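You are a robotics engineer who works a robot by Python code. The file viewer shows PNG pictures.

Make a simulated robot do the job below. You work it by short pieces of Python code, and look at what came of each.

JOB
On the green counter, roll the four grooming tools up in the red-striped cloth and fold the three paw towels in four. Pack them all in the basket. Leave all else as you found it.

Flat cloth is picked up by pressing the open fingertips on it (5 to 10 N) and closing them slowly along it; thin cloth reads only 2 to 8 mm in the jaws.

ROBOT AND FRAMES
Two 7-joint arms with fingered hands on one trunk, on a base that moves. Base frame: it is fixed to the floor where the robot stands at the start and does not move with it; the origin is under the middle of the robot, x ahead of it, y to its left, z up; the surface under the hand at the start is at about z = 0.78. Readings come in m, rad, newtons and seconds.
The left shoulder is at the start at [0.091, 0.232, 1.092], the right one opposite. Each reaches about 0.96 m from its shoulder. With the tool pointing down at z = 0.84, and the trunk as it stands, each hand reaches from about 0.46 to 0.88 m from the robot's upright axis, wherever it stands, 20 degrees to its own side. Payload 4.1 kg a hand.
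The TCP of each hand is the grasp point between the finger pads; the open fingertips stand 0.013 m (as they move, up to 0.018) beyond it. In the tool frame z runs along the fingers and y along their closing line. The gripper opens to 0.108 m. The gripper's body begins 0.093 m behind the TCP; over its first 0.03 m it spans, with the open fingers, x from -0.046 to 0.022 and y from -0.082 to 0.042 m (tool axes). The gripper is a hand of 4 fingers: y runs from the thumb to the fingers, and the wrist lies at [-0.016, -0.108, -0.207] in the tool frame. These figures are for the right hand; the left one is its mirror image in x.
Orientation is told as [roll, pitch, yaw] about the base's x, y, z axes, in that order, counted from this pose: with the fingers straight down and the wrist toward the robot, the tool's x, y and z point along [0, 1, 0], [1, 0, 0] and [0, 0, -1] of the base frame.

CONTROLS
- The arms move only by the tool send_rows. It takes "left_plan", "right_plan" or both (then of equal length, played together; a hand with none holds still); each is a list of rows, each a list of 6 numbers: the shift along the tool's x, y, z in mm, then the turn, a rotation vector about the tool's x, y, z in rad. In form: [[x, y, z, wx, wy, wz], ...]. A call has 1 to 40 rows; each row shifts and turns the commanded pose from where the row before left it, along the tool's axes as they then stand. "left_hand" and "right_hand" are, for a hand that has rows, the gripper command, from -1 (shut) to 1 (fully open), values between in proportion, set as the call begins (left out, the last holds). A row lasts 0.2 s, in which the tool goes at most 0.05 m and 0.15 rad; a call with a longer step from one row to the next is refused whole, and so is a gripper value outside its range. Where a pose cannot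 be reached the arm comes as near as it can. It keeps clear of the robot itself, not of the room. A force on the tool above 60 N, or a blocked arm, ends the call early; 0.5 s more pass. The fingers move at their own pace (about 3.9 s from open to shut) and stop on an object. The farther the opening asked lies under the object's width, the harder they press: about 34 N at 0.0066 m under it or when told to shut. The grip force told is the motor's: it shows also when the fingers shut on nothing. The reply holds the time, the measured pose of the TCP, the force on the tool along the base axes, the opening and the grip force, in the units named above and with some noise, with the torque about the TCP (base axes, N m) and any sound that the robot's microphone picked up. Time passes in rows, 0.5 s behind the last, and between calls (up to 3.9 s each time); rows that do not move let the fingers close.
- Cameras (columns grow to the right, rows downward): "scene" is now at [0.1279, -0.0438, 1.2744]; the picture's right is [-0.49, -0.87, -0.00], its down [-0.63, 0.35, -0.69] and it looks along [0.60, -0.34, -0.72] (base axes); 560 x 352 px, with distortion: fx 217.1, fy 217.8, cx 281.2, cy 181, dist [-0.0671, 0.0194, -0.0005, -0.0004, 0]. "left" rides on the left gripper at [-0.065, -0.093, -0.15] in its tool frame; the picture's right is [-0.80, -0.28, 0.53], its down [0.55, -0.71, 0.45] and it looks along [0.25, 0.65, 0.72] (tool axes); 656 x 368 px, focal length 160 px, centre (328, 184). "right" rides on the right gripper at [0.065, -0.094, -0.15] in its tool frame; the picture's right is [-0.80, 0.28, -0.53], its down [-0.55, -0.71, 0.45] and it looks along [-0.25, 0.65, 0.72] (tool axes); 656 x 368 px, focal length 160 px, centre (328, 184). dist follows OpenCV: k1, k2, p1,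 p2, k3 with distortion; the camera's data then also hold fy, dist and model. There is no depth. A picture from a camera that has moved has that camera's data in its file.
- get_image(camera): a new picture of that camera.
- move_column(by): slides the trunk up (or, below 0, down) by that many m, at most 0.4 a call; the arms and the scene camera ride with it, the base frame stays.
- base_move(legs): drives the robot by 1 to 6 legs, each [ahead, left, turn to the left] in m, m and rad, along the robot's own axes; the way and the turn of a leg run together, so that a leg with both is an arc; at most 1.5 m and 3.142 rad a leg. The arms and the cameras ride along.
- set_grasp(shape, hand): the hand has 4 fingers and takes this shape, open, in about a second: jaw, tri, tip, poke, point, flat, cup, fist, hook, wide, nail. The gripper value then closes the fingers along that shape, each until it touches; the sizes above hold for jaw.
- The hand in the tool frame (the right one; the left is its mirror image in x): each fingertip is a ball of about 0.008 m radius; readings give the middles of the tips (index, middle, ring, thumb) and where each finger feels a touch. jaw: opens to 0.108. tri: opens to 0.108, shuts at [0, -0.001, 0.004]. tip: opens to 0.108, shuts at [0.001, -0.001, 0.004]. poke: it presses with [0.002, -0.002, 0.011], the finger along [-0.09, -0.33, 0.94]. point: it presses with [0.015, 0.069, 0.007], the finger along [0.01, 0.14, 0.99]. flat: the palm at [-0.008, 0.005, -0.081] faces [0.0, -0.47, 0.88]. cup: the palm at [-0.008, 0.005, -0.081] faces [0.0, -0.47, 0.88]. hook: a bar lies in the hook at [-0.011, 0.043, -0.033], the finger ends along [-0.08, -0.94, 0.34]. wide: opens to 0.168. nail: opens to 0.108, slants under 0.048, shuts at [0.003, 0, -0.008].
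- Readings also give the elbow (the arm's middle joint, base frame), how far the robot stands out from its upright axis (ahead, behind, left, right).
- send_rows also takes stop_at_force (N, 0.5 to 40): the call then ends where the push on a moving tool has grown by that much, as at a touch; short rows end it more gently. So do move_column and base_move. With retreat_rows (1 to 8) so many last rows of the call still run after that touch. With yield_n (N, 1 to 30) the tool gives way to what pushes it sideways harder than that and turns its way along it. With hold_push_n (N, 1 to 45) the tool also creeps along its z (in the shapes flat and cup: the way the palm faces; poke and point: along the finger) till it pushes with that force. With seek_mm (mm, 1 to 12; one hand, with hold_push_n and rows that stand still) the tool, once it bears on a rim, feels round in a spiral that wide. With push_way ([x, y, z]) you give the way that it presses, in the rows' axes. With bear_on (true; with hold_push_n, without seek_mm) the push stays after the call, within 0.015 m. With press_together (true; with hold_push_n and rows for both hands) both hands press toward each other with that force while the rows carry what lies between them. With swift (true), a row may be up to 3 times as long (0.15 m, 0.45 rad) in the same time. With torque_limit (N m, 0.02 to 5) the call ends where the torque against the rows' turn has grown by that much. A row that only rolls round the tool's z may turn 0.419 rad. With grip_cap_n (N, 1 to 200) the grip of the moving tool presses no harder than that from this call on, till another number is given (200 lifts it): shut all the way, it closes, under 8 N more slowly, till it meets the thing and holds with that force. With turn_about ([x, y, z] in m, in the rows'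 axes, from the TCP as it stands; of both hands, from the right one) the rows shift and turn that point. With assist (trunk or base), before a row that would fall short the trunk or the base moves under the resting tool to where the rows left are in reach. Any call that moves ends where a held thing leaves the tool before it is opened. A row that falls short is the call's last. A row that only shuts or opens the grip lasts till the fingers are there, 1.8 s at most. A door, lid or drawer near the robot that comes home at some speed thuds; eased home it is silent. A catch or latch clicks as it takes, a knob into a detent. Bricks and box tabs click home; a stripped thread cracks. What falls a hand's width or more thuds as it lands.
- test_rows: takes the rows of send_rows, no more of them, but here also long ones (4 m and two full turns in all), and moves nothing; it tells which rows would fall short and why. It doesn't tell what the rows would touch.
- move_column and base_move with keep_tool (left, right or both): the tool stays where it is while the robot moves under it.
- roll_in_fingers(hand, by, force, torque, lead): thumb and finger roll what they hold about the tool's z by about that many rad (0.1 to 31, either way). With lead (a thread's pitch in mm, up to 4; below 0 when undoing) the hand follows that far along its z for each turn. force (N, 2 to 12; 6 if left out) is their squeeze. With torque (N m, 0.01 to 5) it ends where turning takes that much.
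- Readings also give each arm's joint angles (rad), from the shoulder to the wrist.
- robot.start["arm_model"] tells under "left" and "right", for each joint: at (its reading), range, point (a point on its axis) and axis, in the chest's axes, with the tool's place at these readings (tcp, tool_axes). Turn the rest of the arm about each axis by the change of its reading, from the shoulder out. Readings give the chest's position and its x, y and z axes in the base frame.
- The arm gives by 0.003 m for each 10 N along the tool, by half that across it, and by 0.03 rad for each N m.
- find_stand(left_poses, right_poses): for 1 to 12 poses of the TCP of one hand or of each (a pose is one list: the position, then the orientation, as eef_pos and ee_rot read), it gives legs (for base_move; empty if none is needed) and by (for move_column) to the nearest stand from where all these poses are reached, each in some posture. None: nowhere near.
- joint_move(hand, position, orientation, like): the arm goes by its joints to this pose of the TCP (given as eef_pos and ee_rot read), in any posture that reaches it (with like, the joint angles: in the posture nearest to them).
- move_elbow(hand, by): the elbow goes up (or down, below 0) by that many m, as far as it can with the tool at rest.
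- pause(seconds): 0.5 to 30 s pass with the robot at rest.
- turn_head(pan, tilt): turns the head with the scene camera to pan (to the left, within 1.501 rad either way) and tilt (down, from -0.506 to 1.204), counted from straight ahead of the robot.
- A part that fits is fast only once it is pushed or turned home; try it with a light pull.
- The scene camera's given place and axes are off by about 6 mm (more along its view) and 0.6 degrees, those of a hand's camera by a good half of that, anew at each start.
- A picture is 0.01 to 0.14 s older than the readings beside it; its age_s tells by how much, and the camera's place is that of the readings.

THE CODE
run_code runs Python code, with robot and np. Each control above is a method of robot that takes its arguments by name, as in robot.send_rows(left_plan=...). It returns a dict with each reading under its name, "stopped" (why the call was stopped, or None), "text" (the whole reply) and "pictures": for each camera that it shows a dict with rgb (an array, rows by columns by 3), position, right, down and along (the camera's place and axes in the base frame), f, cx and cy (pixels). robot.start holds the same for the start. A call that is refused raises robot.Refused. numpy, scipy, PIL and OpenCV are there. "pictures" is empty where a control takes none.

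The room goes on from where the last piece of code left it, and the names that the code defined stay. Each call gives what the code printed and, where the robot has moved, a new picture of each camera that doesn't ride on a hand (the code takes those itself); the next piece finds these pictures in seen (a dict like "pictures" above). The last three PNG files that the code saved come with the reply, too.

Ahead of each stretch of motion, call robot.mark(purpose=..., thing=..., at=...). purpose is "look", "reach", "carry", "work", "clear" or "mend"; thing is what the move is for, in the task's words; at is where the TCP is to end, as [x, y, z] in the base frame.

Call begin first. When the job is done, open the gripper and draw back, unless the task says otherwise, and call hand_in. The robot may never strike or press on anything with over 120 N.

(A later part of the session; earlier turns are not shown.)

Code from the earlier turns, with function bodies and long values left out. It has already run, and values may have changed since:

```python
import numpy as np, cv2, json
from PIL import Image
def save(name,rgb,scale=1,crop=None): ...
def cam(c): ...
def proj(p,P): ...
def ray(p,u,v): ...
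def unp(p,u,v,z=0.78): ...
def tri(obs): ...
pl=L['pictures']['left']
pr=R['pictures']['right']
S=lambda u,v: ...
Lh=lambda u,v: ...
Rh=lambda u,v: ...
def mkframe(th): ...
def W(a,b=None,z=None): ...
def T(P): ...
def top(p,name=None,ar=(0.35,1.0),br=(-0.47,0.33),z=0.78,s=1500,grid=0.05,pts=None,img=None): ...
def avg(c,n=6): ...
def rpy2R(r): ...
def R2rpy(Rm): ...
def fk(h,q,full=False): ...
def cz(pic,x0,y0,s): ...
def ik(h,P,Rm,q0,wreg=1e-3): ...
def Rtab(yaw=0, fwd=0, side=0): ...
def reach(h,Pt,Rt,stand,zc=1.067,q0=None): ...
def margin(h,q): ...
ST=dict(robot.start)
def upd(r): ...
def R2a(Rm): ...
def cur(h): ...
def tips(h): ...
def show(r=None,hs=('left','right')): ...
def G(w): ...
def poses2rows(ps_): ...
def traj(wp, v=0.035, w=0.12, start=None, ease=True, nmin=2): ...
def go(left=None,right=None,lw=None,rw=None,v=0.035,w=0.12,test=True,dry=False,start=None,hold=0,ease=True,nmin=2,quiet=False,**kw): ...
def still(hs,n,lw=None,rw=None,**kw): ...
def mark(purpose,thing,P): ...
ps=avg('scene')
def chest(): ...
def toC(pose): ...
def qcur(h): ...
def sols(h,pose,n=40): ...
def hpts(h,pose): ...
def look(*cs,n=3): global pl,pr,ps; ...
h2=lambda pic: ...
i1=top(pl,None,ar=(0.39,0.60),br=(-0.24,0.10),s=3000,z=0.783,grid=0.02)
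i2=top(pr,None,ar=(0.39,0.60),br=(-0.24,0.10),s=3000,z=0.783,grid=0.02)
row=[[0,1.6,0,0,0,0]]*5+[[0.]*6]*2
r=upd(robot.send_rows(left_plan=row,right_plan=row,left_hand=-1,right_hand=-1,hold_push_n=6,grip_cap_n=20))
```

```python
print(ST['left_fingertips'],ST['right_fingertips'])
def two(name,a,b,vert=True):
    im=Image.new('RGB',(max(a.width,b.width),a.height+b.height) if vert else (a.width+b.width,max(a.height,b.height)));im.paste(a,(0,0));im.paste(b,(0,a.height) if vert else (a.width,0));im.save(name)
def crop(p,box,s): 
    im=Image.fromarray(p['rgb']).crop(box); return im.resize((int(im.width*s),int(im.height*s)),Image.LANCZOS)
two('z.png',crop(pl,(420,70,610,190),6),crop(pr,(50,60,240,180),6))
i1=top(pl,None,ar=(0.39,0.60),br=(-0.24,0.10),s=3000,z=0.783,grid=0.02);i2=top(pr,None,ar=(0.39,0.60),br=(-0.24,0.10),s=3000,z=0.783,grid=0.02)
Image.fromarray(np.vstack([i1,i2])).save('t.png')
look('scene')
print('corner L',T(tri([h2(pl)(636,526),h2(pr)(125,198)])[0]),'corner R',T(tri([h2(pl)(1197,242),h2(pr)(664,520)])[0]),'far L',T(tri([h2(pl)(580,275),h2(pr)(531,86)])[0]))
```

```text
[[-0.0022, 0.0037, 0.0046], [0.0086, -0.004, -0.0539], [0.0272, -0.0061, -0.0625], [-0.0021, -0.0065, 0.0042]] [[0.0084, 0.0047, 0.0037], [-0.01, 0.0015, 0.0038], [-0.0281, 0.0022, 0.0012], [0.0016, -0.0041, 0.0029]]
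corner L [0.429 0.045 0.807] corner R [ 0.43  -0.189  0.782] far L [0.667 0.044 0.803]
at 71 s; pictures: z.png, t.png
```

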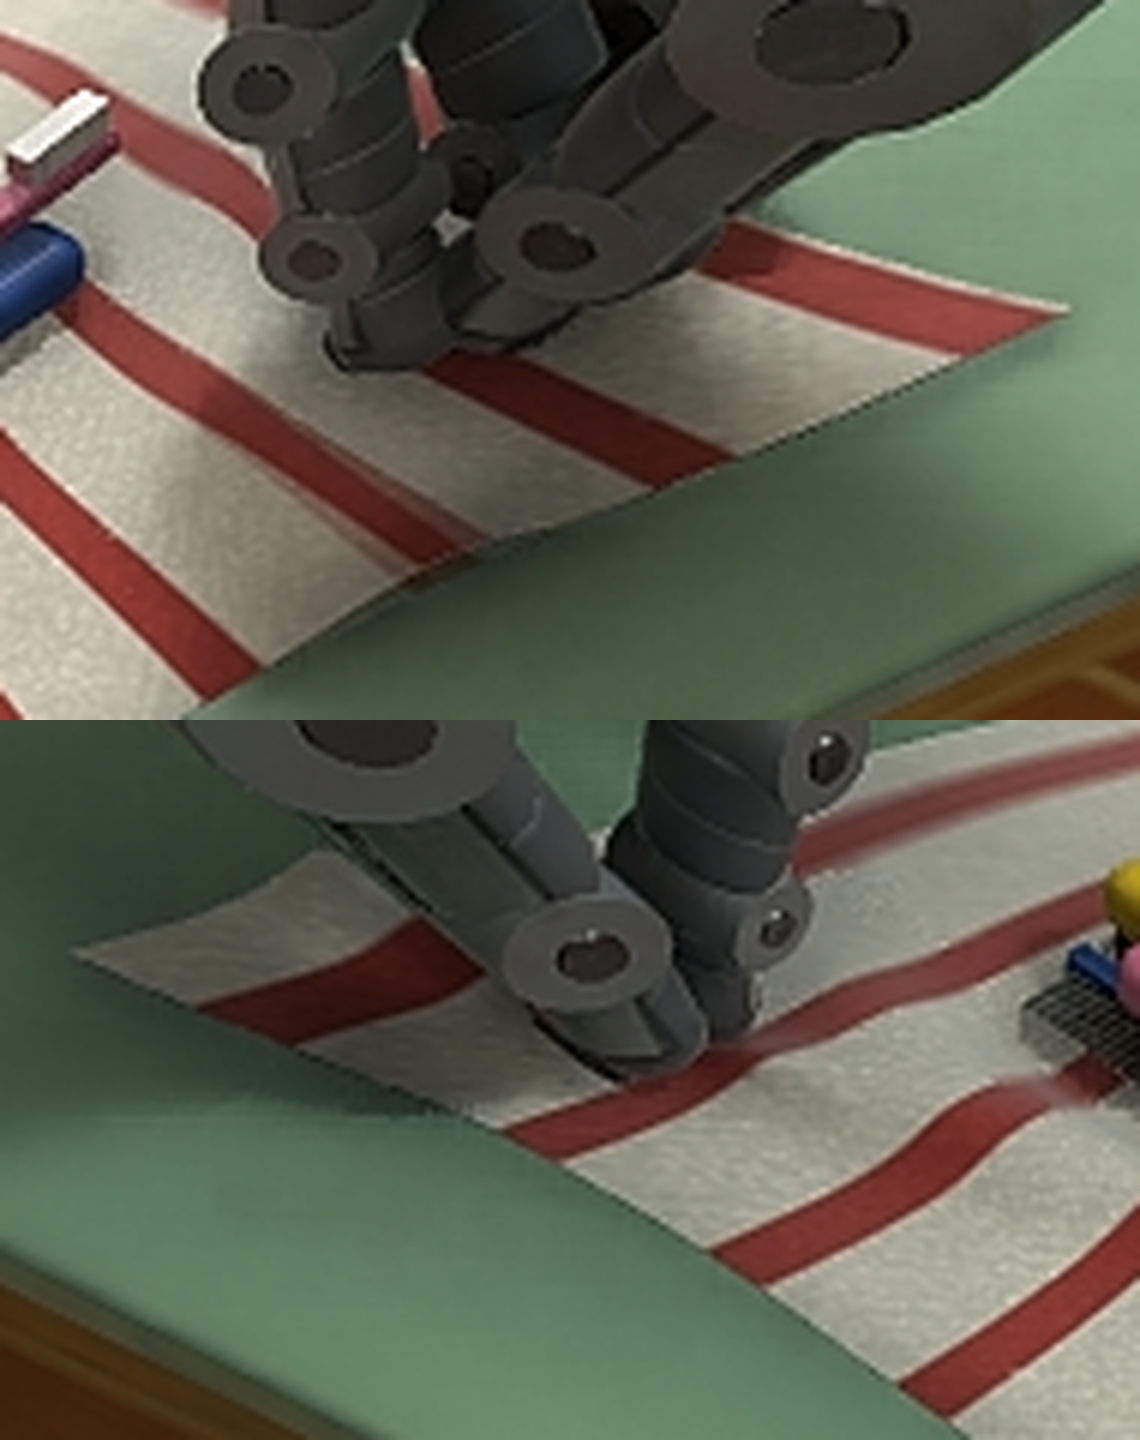

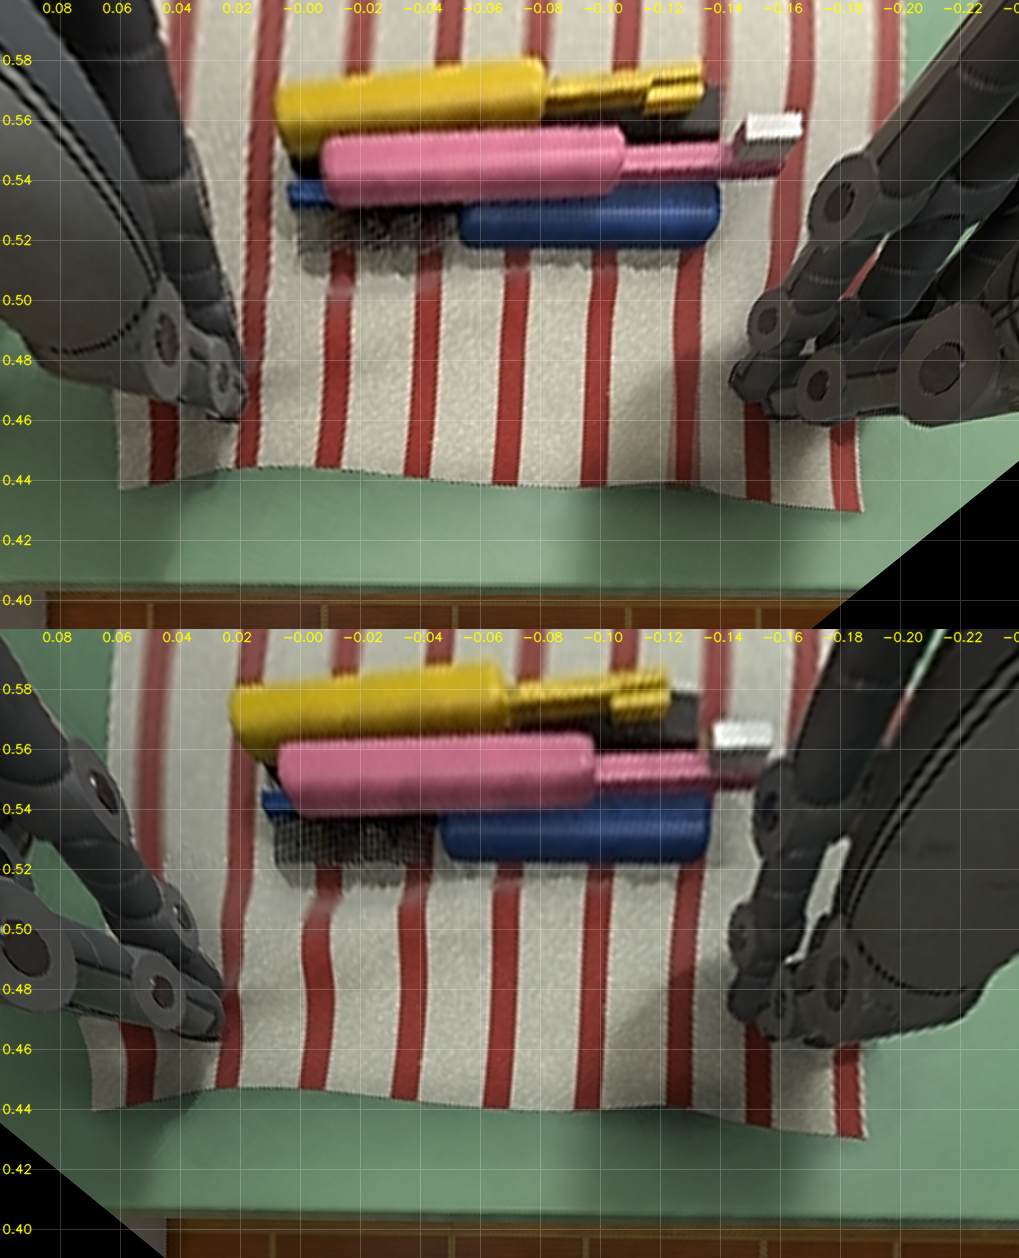

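```python
for y in (60,75,88):
    print(y)
    go(left=[[0.47,0.024,0.815,0,0,0],[0.452,0.015,0.80,-y,0,0],[0.50,0.01,0.84,-y,0,0],[0.565,0.01,0.82,-y,0,0]],right=[[0.467,-0.161,0.815,0,0,0],[0.446,-0.148,0.80,y,0,0],[0.50,-0.145,0.84,y,0,0],[0.565,-0.145,0.82,y,0,0]],dry=True)
```

```text
60
18 rows: every row is in reach
left fingertips at the last pose, as now bent (base frame): [[0.522, -0.218, 0.813], [0.532, -0.211, 0.88], [0.549, -0.207, 0.889], [0.522, -0.209, 0.813]]
right fingertips at the last pose, as now bent (base frame): [[0.46, -0.345, 0.816], [0.465, -0.369, 0.818], [0.477, -0.379, 0.82], [0.459, -0.355, 0.819]]
75
21 rows: every row is in reach
left fingertips at the last pose, as now bent (base frame): [[0.521, -0.217, 0.813], [0.533, -0.213, 0.88], [0.551, -0.214, 0.889], [0.523, -0.209, 0.813]]
right fingertips at the last pose, as now bent (base frame): [[0.456, -0.346, 0.816], [0.467, -0.368, 0.818], [0.482, -0.374, 0.82], [0.459, -0.356, 0.819]]
88
23 rows: every row is in reach
left fingertips at the last pose, as now bent (base frame): [[0.521, -0.217, 0.814], [0.533, -0.215, 0.881], [0.55, -0.22, 0.889], [0.525, -0.209, 0.814]]
right fingertips at the last pose, as now bent (base frame): [[0.454, -0.347, 0.816], [0.469, -0.366, 0.818], [0.486, -0.369, 0.82], [0.458, -0.356, 0.819]]
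at 75 s; pictures: scene
```

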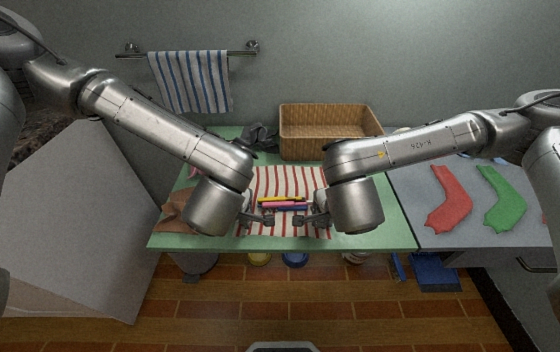

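```python
mark('mend','near edge of the red-striped cloth (missed pinch)',(0.453,0.02,0.794))
go(left=[[0.472,0.024,0.808,-8,0,0],[0.458,0.021,0.812,-60,0,0],[0.454,0.020,0.803,-80,0.4,0],[0.454,0.020,0.7945,-80,0.4,0]],
   right=[[0.466,-0.161,0.808,8,-1,0],[0.453,-0.152,0.812,60,-1,0],[0.450,-0.149,0.803,80,-0.5,0],[0.450,-0.149,0.7945,80,-0.5,0]],v=[0.012,0.02,0.02,0.006],w=0.135,lw=0.0,rw=0.0,dry=True)
go(left=[[0.472,0.024,0.808,-8,0,0],[0.458,0.021,0.812,-60,0,0],[0.454,0.020,0.803,-80,0.4,0],[0.454,0.020,0.7955,-80,0.4,0]],
   right=[[0.466,-0.161,0.808,8,-1,0],[0.453,-0.152,0.812,60,-1,0],[0.450,-0.149,0.803,80,-0.5,0],[0.450,-0.149,0.7955,80,-0.5,0]],v=[0.012,0.02,0.02,0.006],w=0.135,lw=0.042,rw=0.042)
r=still(['left','right'],5,hold_push_n=9)
print(tips('left').round(4),tips('right').round(4))
look('left','right',n=1); save('l.png',pl['rgb'],2);save('r.png',pr['rgb'],2)
```

```text
16 rows: every row is in reach
left fingertips at the last pose, as now bent (base frame): [[0.423, -0.165, 0.788], [0.434, -0.161, 0.855], [0.452, -0.163, 0.863], [0.426, -0.156, 0.788]]
right fingertips at the last pose, as now bent (base frame): [[0.348, -0.304, 0.79], [0.361, -0.325, 0.792], [0.376, -0.33, 0.794], [0.351, -0.314, 0.793]]
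t 80.8 stopped: None
  >> left joints allow a turn about the tool's z of: [1.396, -6.283] | right joints allow a turn about the tool's z of: [6.283, -1.571]
  left [0.455 0.02  0.793] [-79.8   0.4   0.2] F [-1.  -1.3 -0.7] w 0.0436 gf 0.1 q [ 2.1   0.82 -2.37  2.14 -2.35 -0.05 -2.18]
  right [ 0.451 -0.149  0.795] [79.7 -0.8  0. ] F [-1.  -0.3  1.2] w 0.0418 gf 0.0 q [ 2.13  0.78 -2.41  2.13 -2.12 -0.08 -2.38]
t 82.3 stopped: None
  >> left_mean force: [-0.66, -0.29, 8.99] | left_touch: [[-0.0036, 0.0304, 0.013], -, -, [-0.0002, -0.0331, 0.013]] | right_mean force: [-0.06, -0.33, 5.75] | left joints allow a turn about the tool's z of: [1.396, -6.283] | right joints allow a turn about the tool's z of: [6.283, -1.571]
  left [0.455 0.02  0.793] [-79.8   0.3   0.3] F [-1.1  0.1 10.1] w 0.0392 gf 0.0 q [ 2.1   0.82 -2.37  2.14 -2.35 -0.05 -2.18]
  right [ 0.45  -0.149  0.793] [79.7 -0.4 -0.1] F [ 0.4 -0.5  7.4] w 0.0436 gf 0.1 q [ 2.11  0.79 -2.4   2.13 -2.12 -0.07 -2.38]
[[ 0.46  -0.008  0.788]
 [ 0.463  0.026  0.845]
 [ 0.479  0.033  0.854]
 [ 0.452  0.049  0.79 ]] [[ 0.446 -0.119  0.789]
 [ 0.465 -0.124  0.789]
 [ 0.482 -0.125  0.793]
 [ 0.447 -0.178  0.79 ]]
at 82 s; pictures: scene, l.png, r.png
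```

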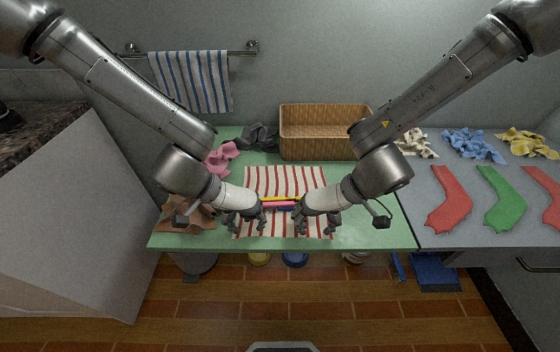

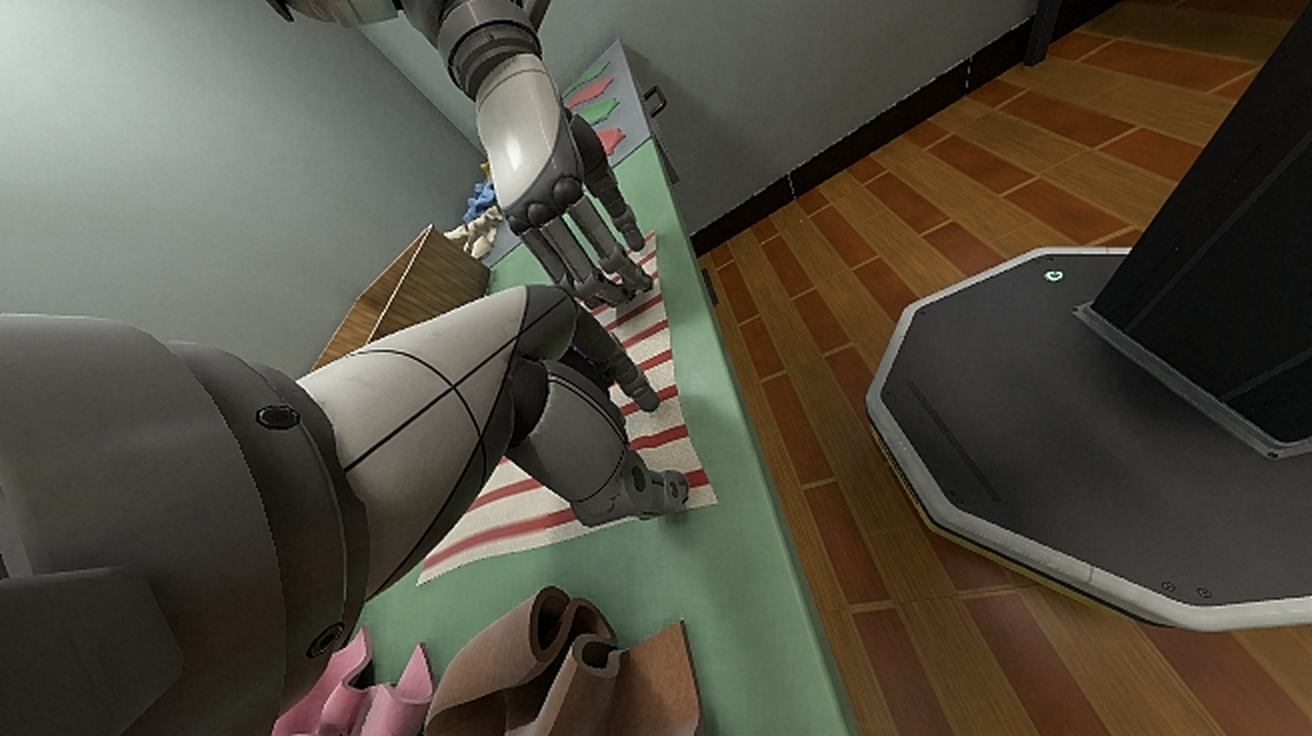

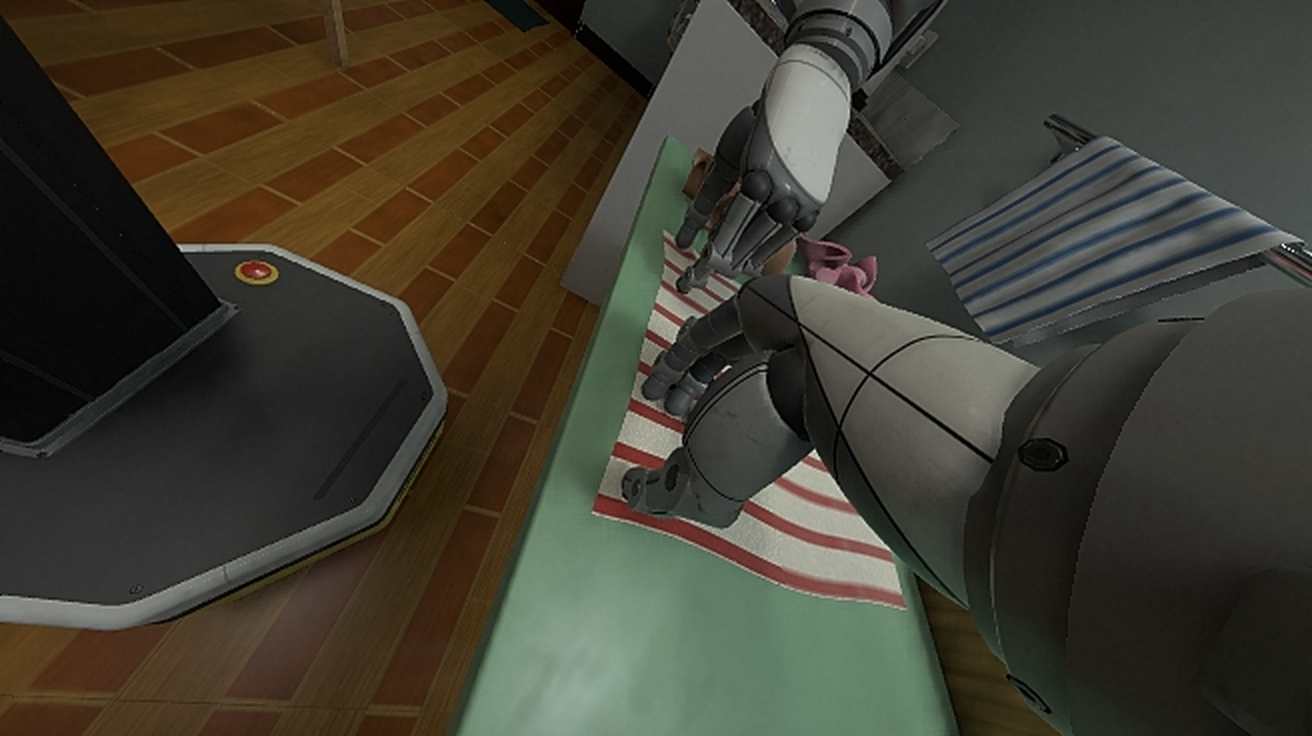

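```python
mark('work','pinch the near edge of the red-striped cloth',(0.457,0.003,0.793))
row=[[0,2.4,0,0,0,0]]*7+[[0.]*6]*3
r=upd(robot.send_rows(left_plan=row,right_plan=row,left_hand=-1,right_hand=-1,hold_push_n=9,grip_cap_n=20)); show(r)
print(ST['left_fingertips'],ST['right_fingertips'])
look('left','right','scene',n=1); two('z.png',crop(pl,(240,90,420,290),5),crop(pr,(236,90,416,290),5),False); save('s.png',ps['rgb'],7,(200,150,360,260))
```

```text
t 84.8 stopped: None
  >> left_mean force: [1.28, 1.71, 10.15] | left_touch: [-, -, -, [-0.0039, -0.0153, 0.0145]] | right_mean force: [0.93, 2.62, 9.6] | right_touch: [-, -, -, [0.0047, -0.0119, 0.0126]] | left joints allow a turn about the tool's z of: [1.571, -6.283] | right joints allow a turn about the tool's z of: [6.283, -1.571]
  left [0.458 0.004 0.794] [-79.8   0.1   0.3] F [0.6 2.  9.1] w 0.0 gf 19.6 q [ 2.1   0.78 -2.34  2.12 -2.33 -0.04 -2.16]
  right [ 0.453 -0.131  0.793] [79.8 -0.2 -0.1] F [-0.6  1.3  9.9] w 0.0014 gf 0.1 q [ 2.1   0.76 -2.37  2.11 -2.11 -0.06 -2.37]
[[-0.002, 0.0045, 0.0036], [0.0088, -0.0034, -0.0557], [0.0277, -0.0065, -0.065], [-0.0009, -0.0097, 0.0037]] [[0.0086, 0.007, 0.0046], [-0.0087, 0.011, 0.0038], [-0.0267, 0.0009, 0.0002], [0.0015, -0.0081, 0.0035]]
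at 85 s; pictures: scene, z.png, s.png
```

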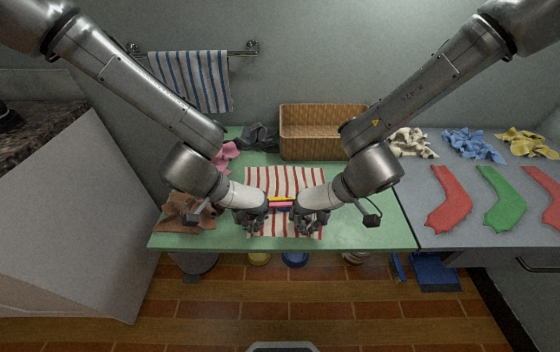

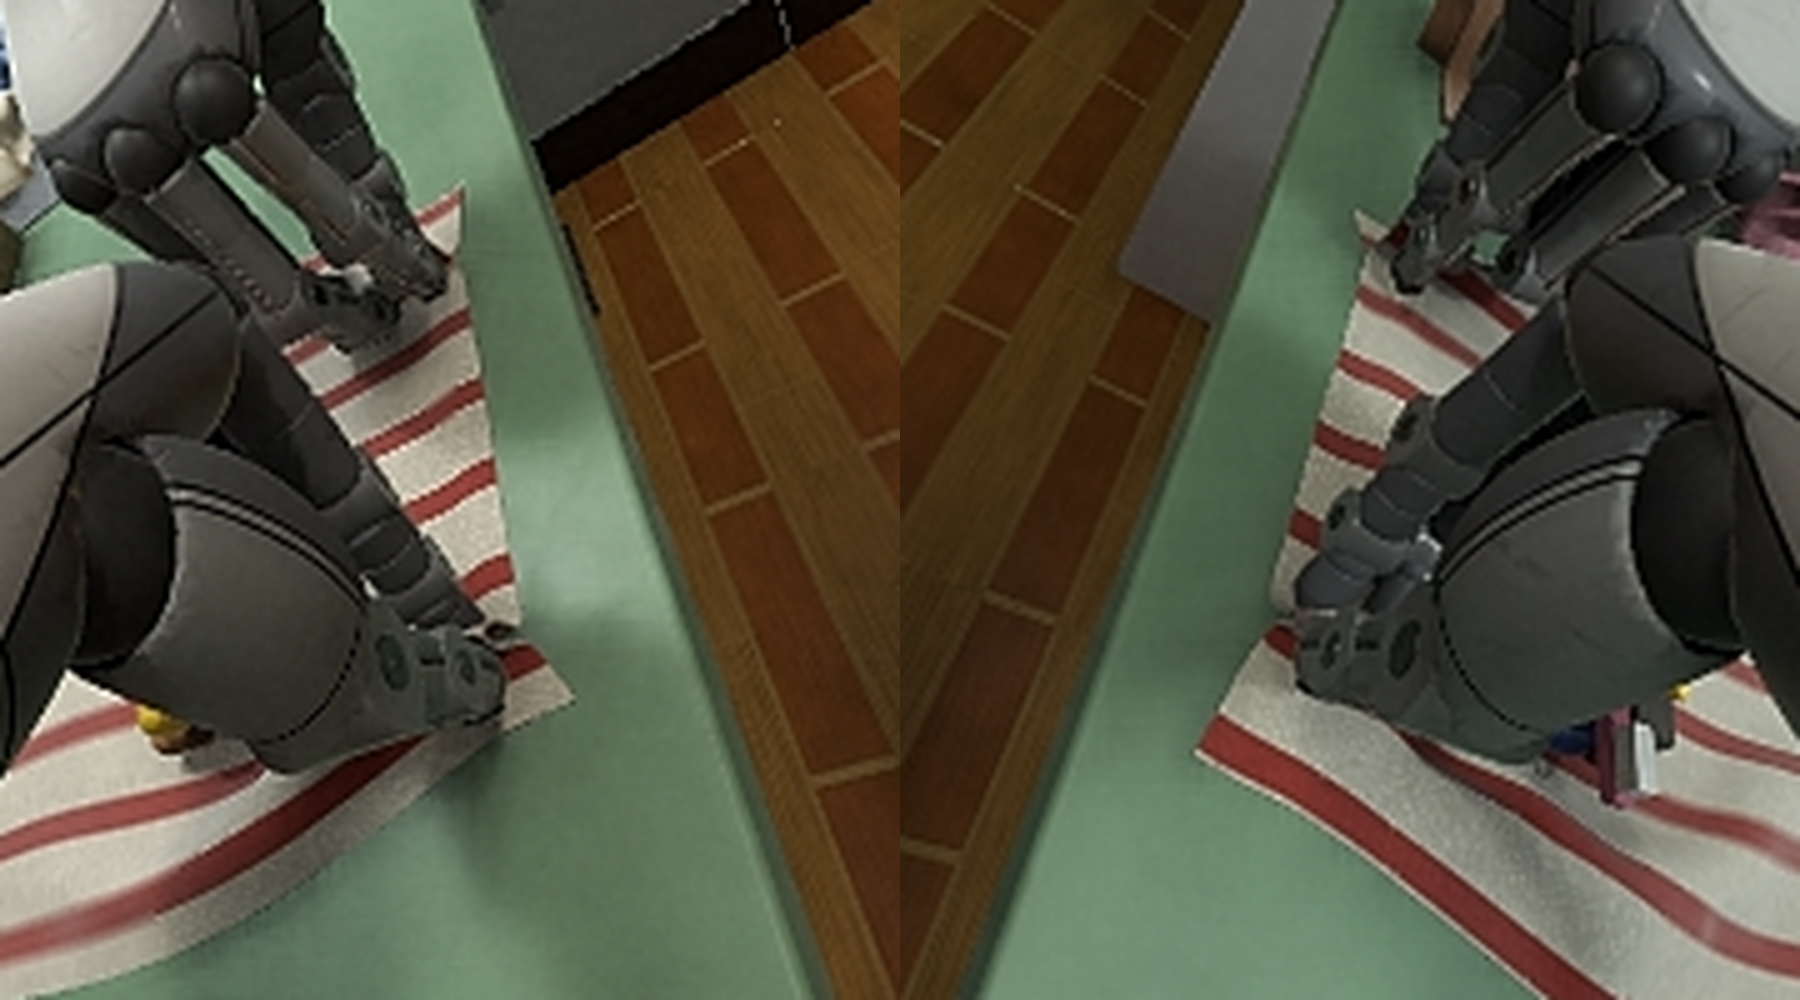

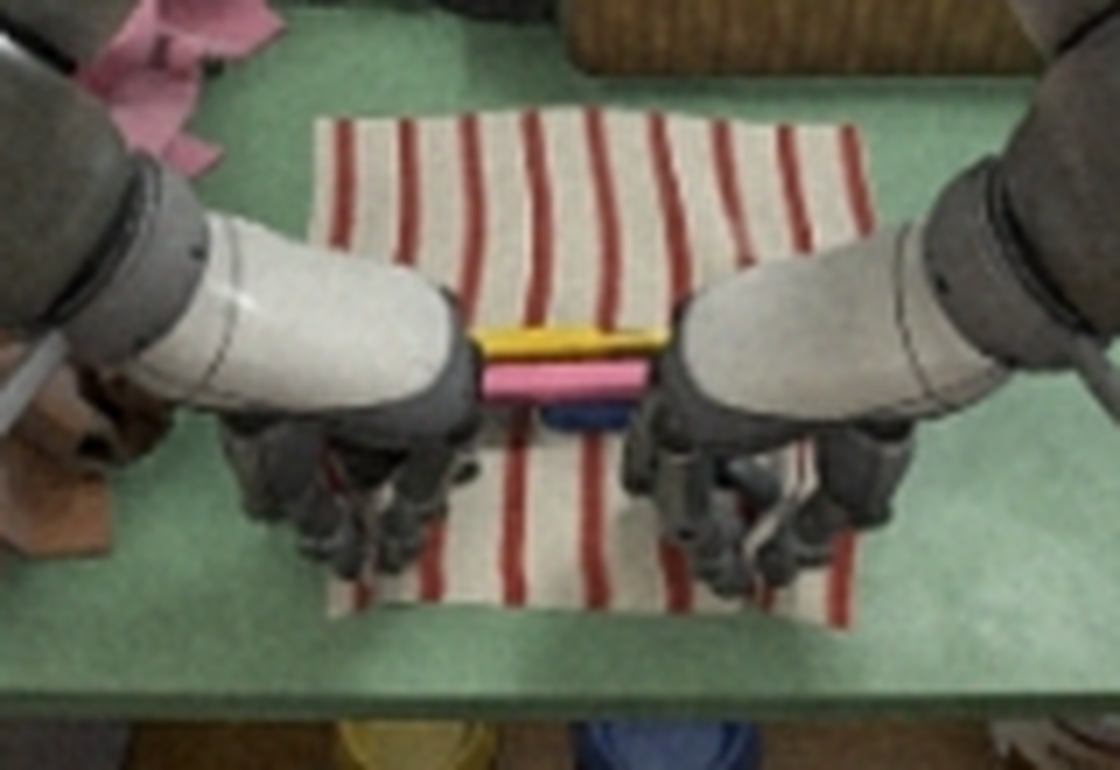

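```python
mark('work','roll the red-striped cloth over the tools',(0.525,0.004,0.845))
go(left=[[0.460,0.004,0.812,-80,0,-3],[0.478,0.004,0.836,-80,0,-12],[0.503,0.004,0.848,-80,0,-20],[0.527,0.004,0.848,-80,0,-25]],
   right=[[0.455,-0.131,0.812,80,0,3],[0.474,-0.131,0.836,80,0,12],[0.50,-0.131,0.848,80,0,20],[0.524,-0.131,0.848,80,0,25]],v=0.01)
print(ST['left_fingertips'],ST['right_fingertips'])
look('left','right','scene',n=1); two('z.png',crop(pl,(220,90,420,320),4.5),crop(pr,(236,90,436,320),4.5),False); save('s.png',ps['rgb'],7,(200,140,360,250))
```

```text
t 87.8 stopped: None
  >> left joints allow a turn about the tool's z of: [1.571, -0.873] | right joints allow a turn about the tool's z of: [0.873, -1.571]
  left [0.528 0.004 0.844] [-79.9  -0.  -25. ] F [-2.8 -2.3 -0.2] w 0.0 gf 19.1 q [ 2.17  0.56 -2.57  1.64 -2.55 -0.85 -1.55]
  right [ 0.524 -0.132  0.844] [80.1 -0.5 24.9] F [-1.   0.6  0.7] w 0.0 gf 20.1 q [ 2.18  0.55 -2.57  1.66 -2.53 -0.83 -1.54]
[[-0.002, 0.0045, 0.0036], [0.0088, -0.002, -0.0635], [0.0269, -0.0043, -0.0714], [-0.0009, -0.0097, 0.0037]] [[0.0109, 0.0079, 0.0052], [-0.0097, 0.0078, 0.0033], [-0.0271, 0.0027, -0.0003], [0.0024, 0.0, 0.0024]]
at 88 s; pictures: scene, z.png, s.png
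```

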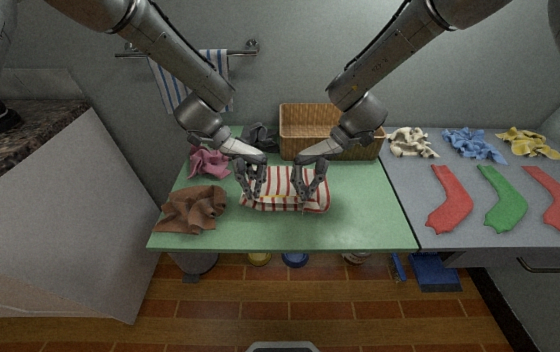

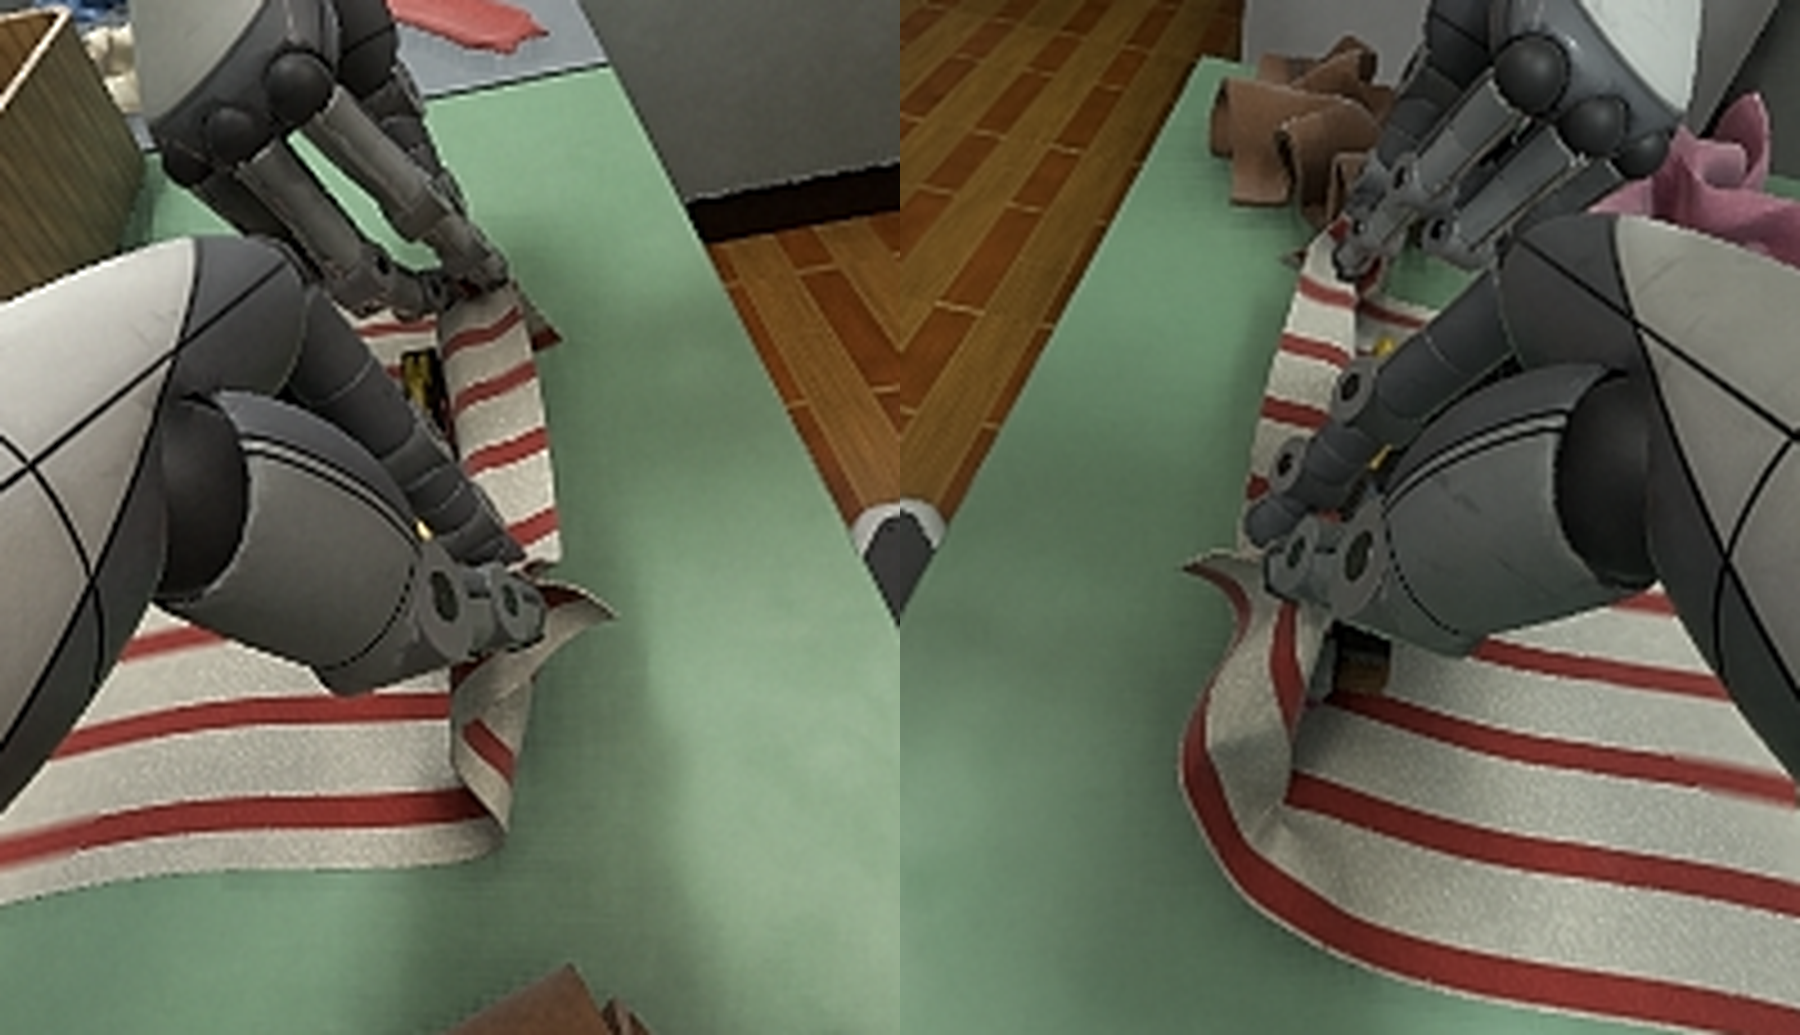

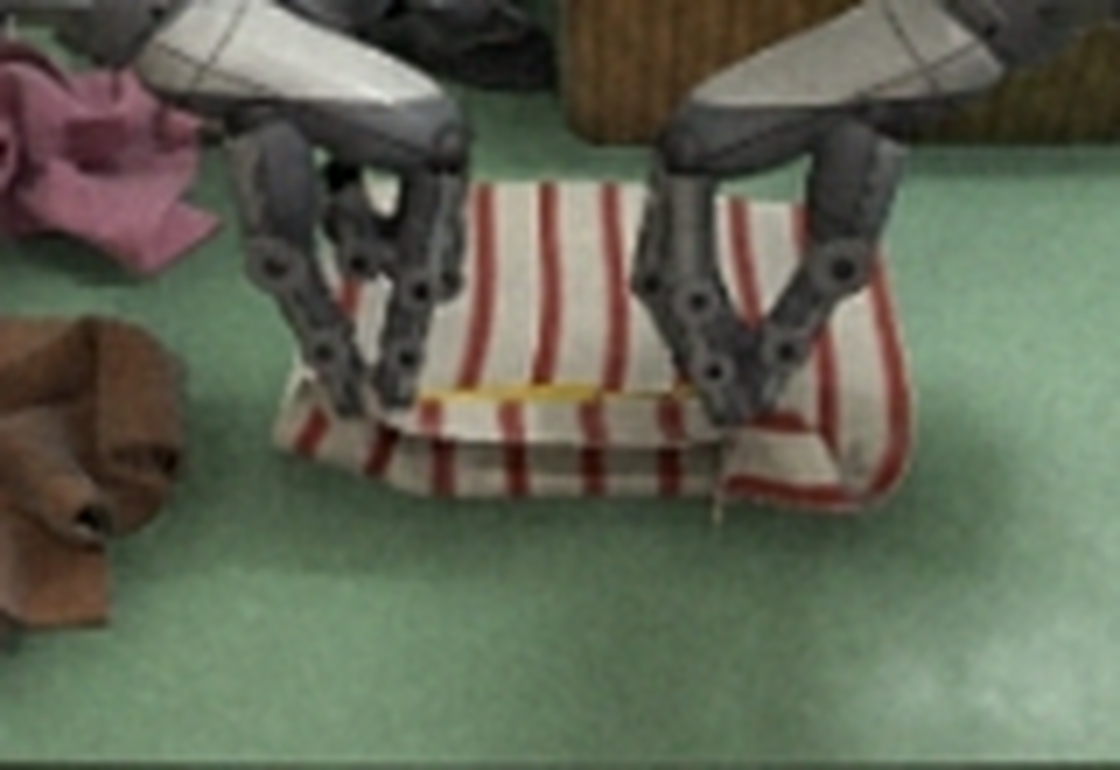

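```python
mark('work','roll the red-striped cloth over the tools',(0.56,0.004,0.832))
Lp=[[0.545,0.006,0.842,-78,0,-35],[0.561,0.008,0.832,-75,0,-44]];Rp=[[0.542,-0.134,0.842,78,0,35],[0.558,-0.136,0.833,75,0,44]]
go(left=Lp,right=Rp,v=0.008,w=0.08)
look('left','right','scene',n=1); two('z.png',crop(pl,(220,90,420,320),4.5),crop(pr,(236,90,436,320),4.5),False); save('s.png',ps['rgb'],7,(200,140,360,250))
```

```text
t 89.7 stopped: None
  >> left joints allow a turn about the tool's z of: [1.047, -0.873] | right joints allow a turn about the tool's z of: [0.873, -1.047]
  left [0.561 0.007 0.832] [-75.    0.3 -44.3] F [-1.8 -3.7 -1.2] w 0.0 gf 20.2 q [ 1.95  0.52 -2.54  1.3  -2.56 -1.21 -1.28]
  right [ 0.558 -0.136  0.834] [75.   0.3 44.1] F [-0.4  1.4  0.5] w 0.0 gf 19.8 q [ 1.95  0.55 -2.48  1.33 -2.61 -1.16 -1.24]
at 90 s; pictures: scene, z.png, s.png
```

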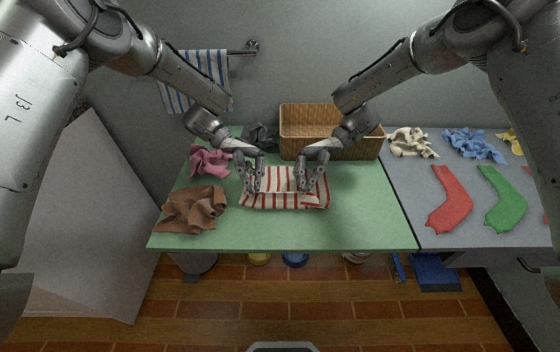

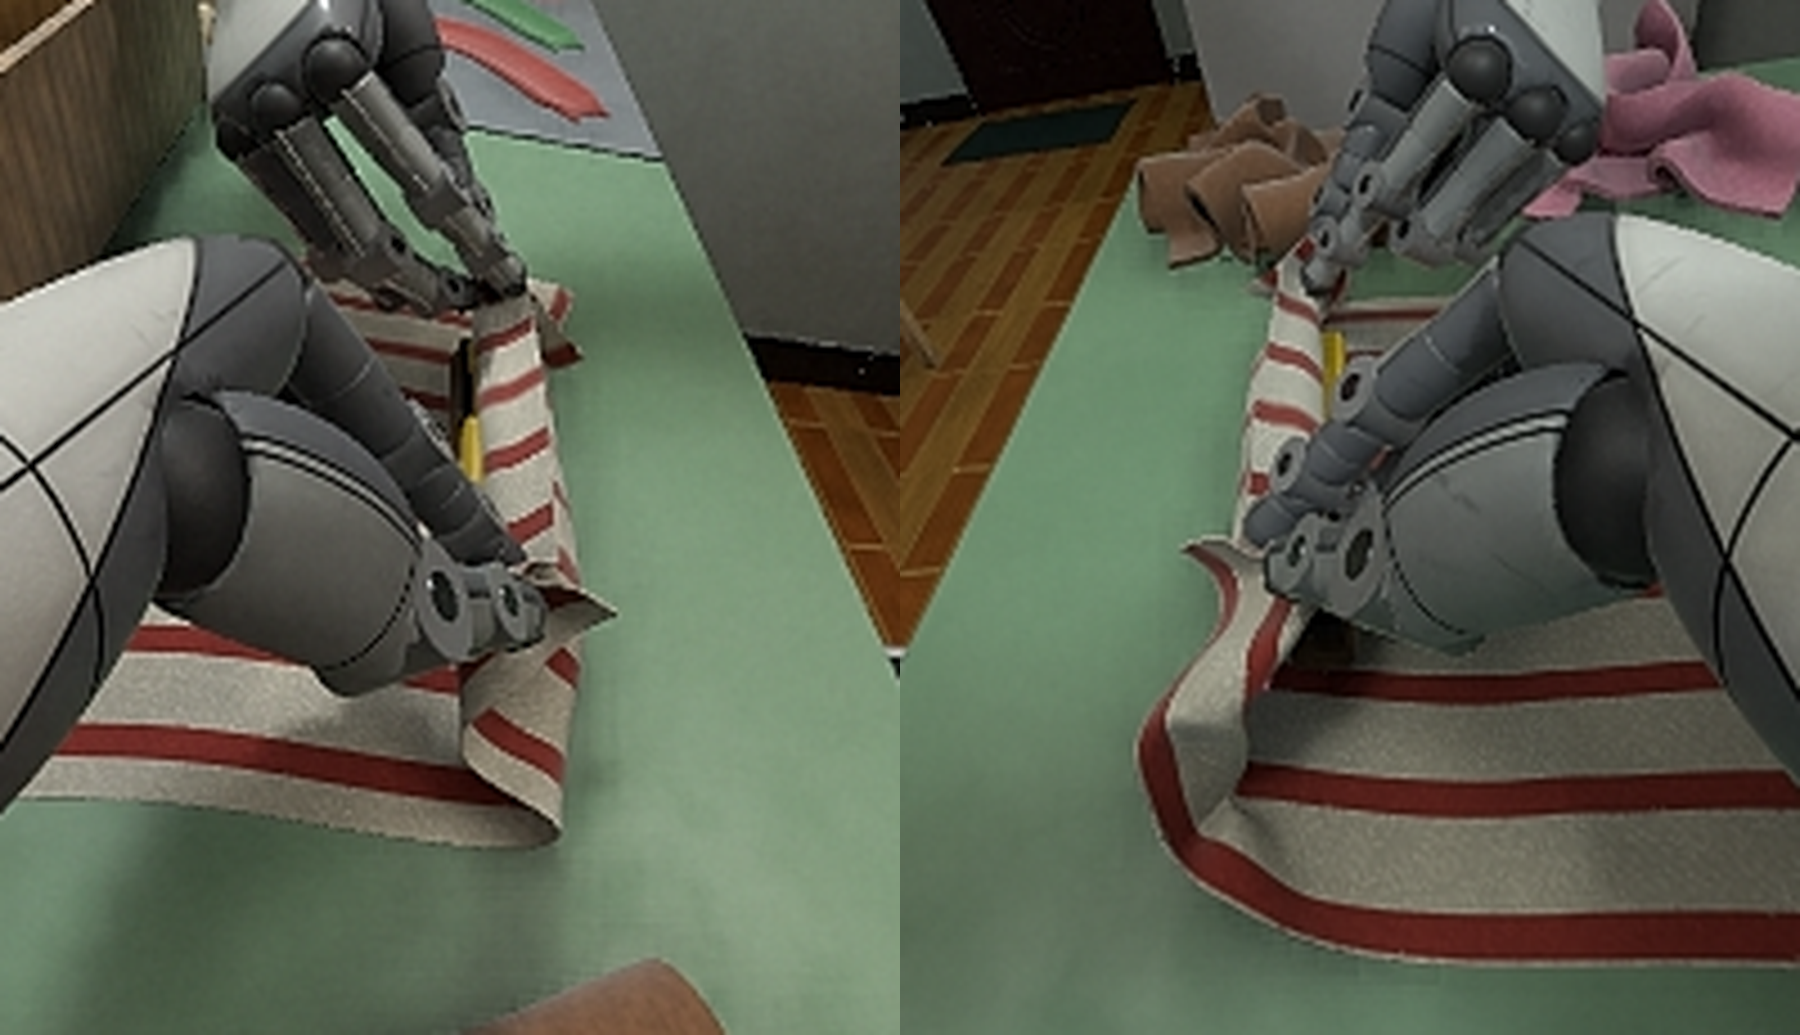

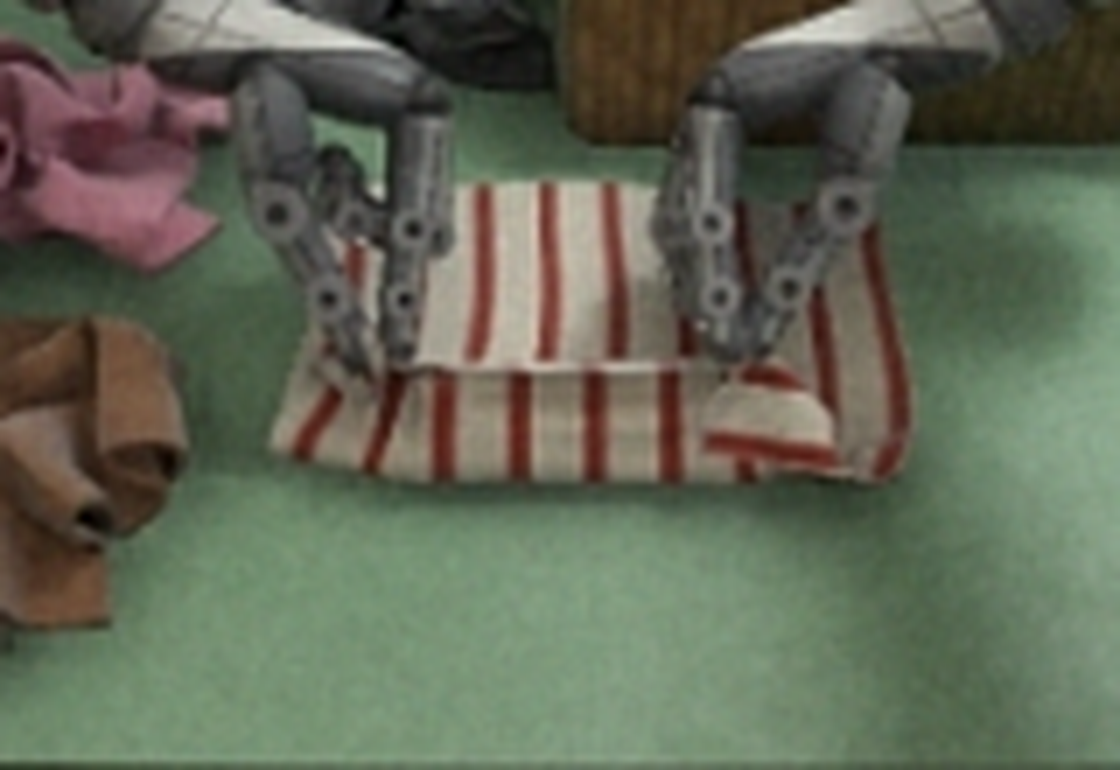

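```python
mark('clear','red-striped cloth',(0.60,-0.17,0.85))
go(right=[[0.565,-0.140,0.832,75,0,44],[0.573,-0.148,0.833,75,0,44],[0.60,-0.17,0.85,72,0,38]],rw=0.04,v=[0.003,0.004,0.012])
look('left','right','scene',n=1); two('z.png',crop(pl,(220,90,420,320),4.5),crop(pr,(200,90,400,320),4.5),False); save('s.png',ps['rgb'],7,(200,140,360,250))
```

```text
t 92.6 stopped: None
  >> right joints allow a turn about the tool's z of: [0.698, -1.047]
  right [ 0.6  -0.17  0.85] [71.9 -0.3 37.9] F [-2.   1.9  0.6] w 0.0407 gf 0.1 q [ 1.97  0.6  -2.52  1.27 -2.65 -1.15 -1.24]
at 93 s; pictures: scene, z.png, s.png
```

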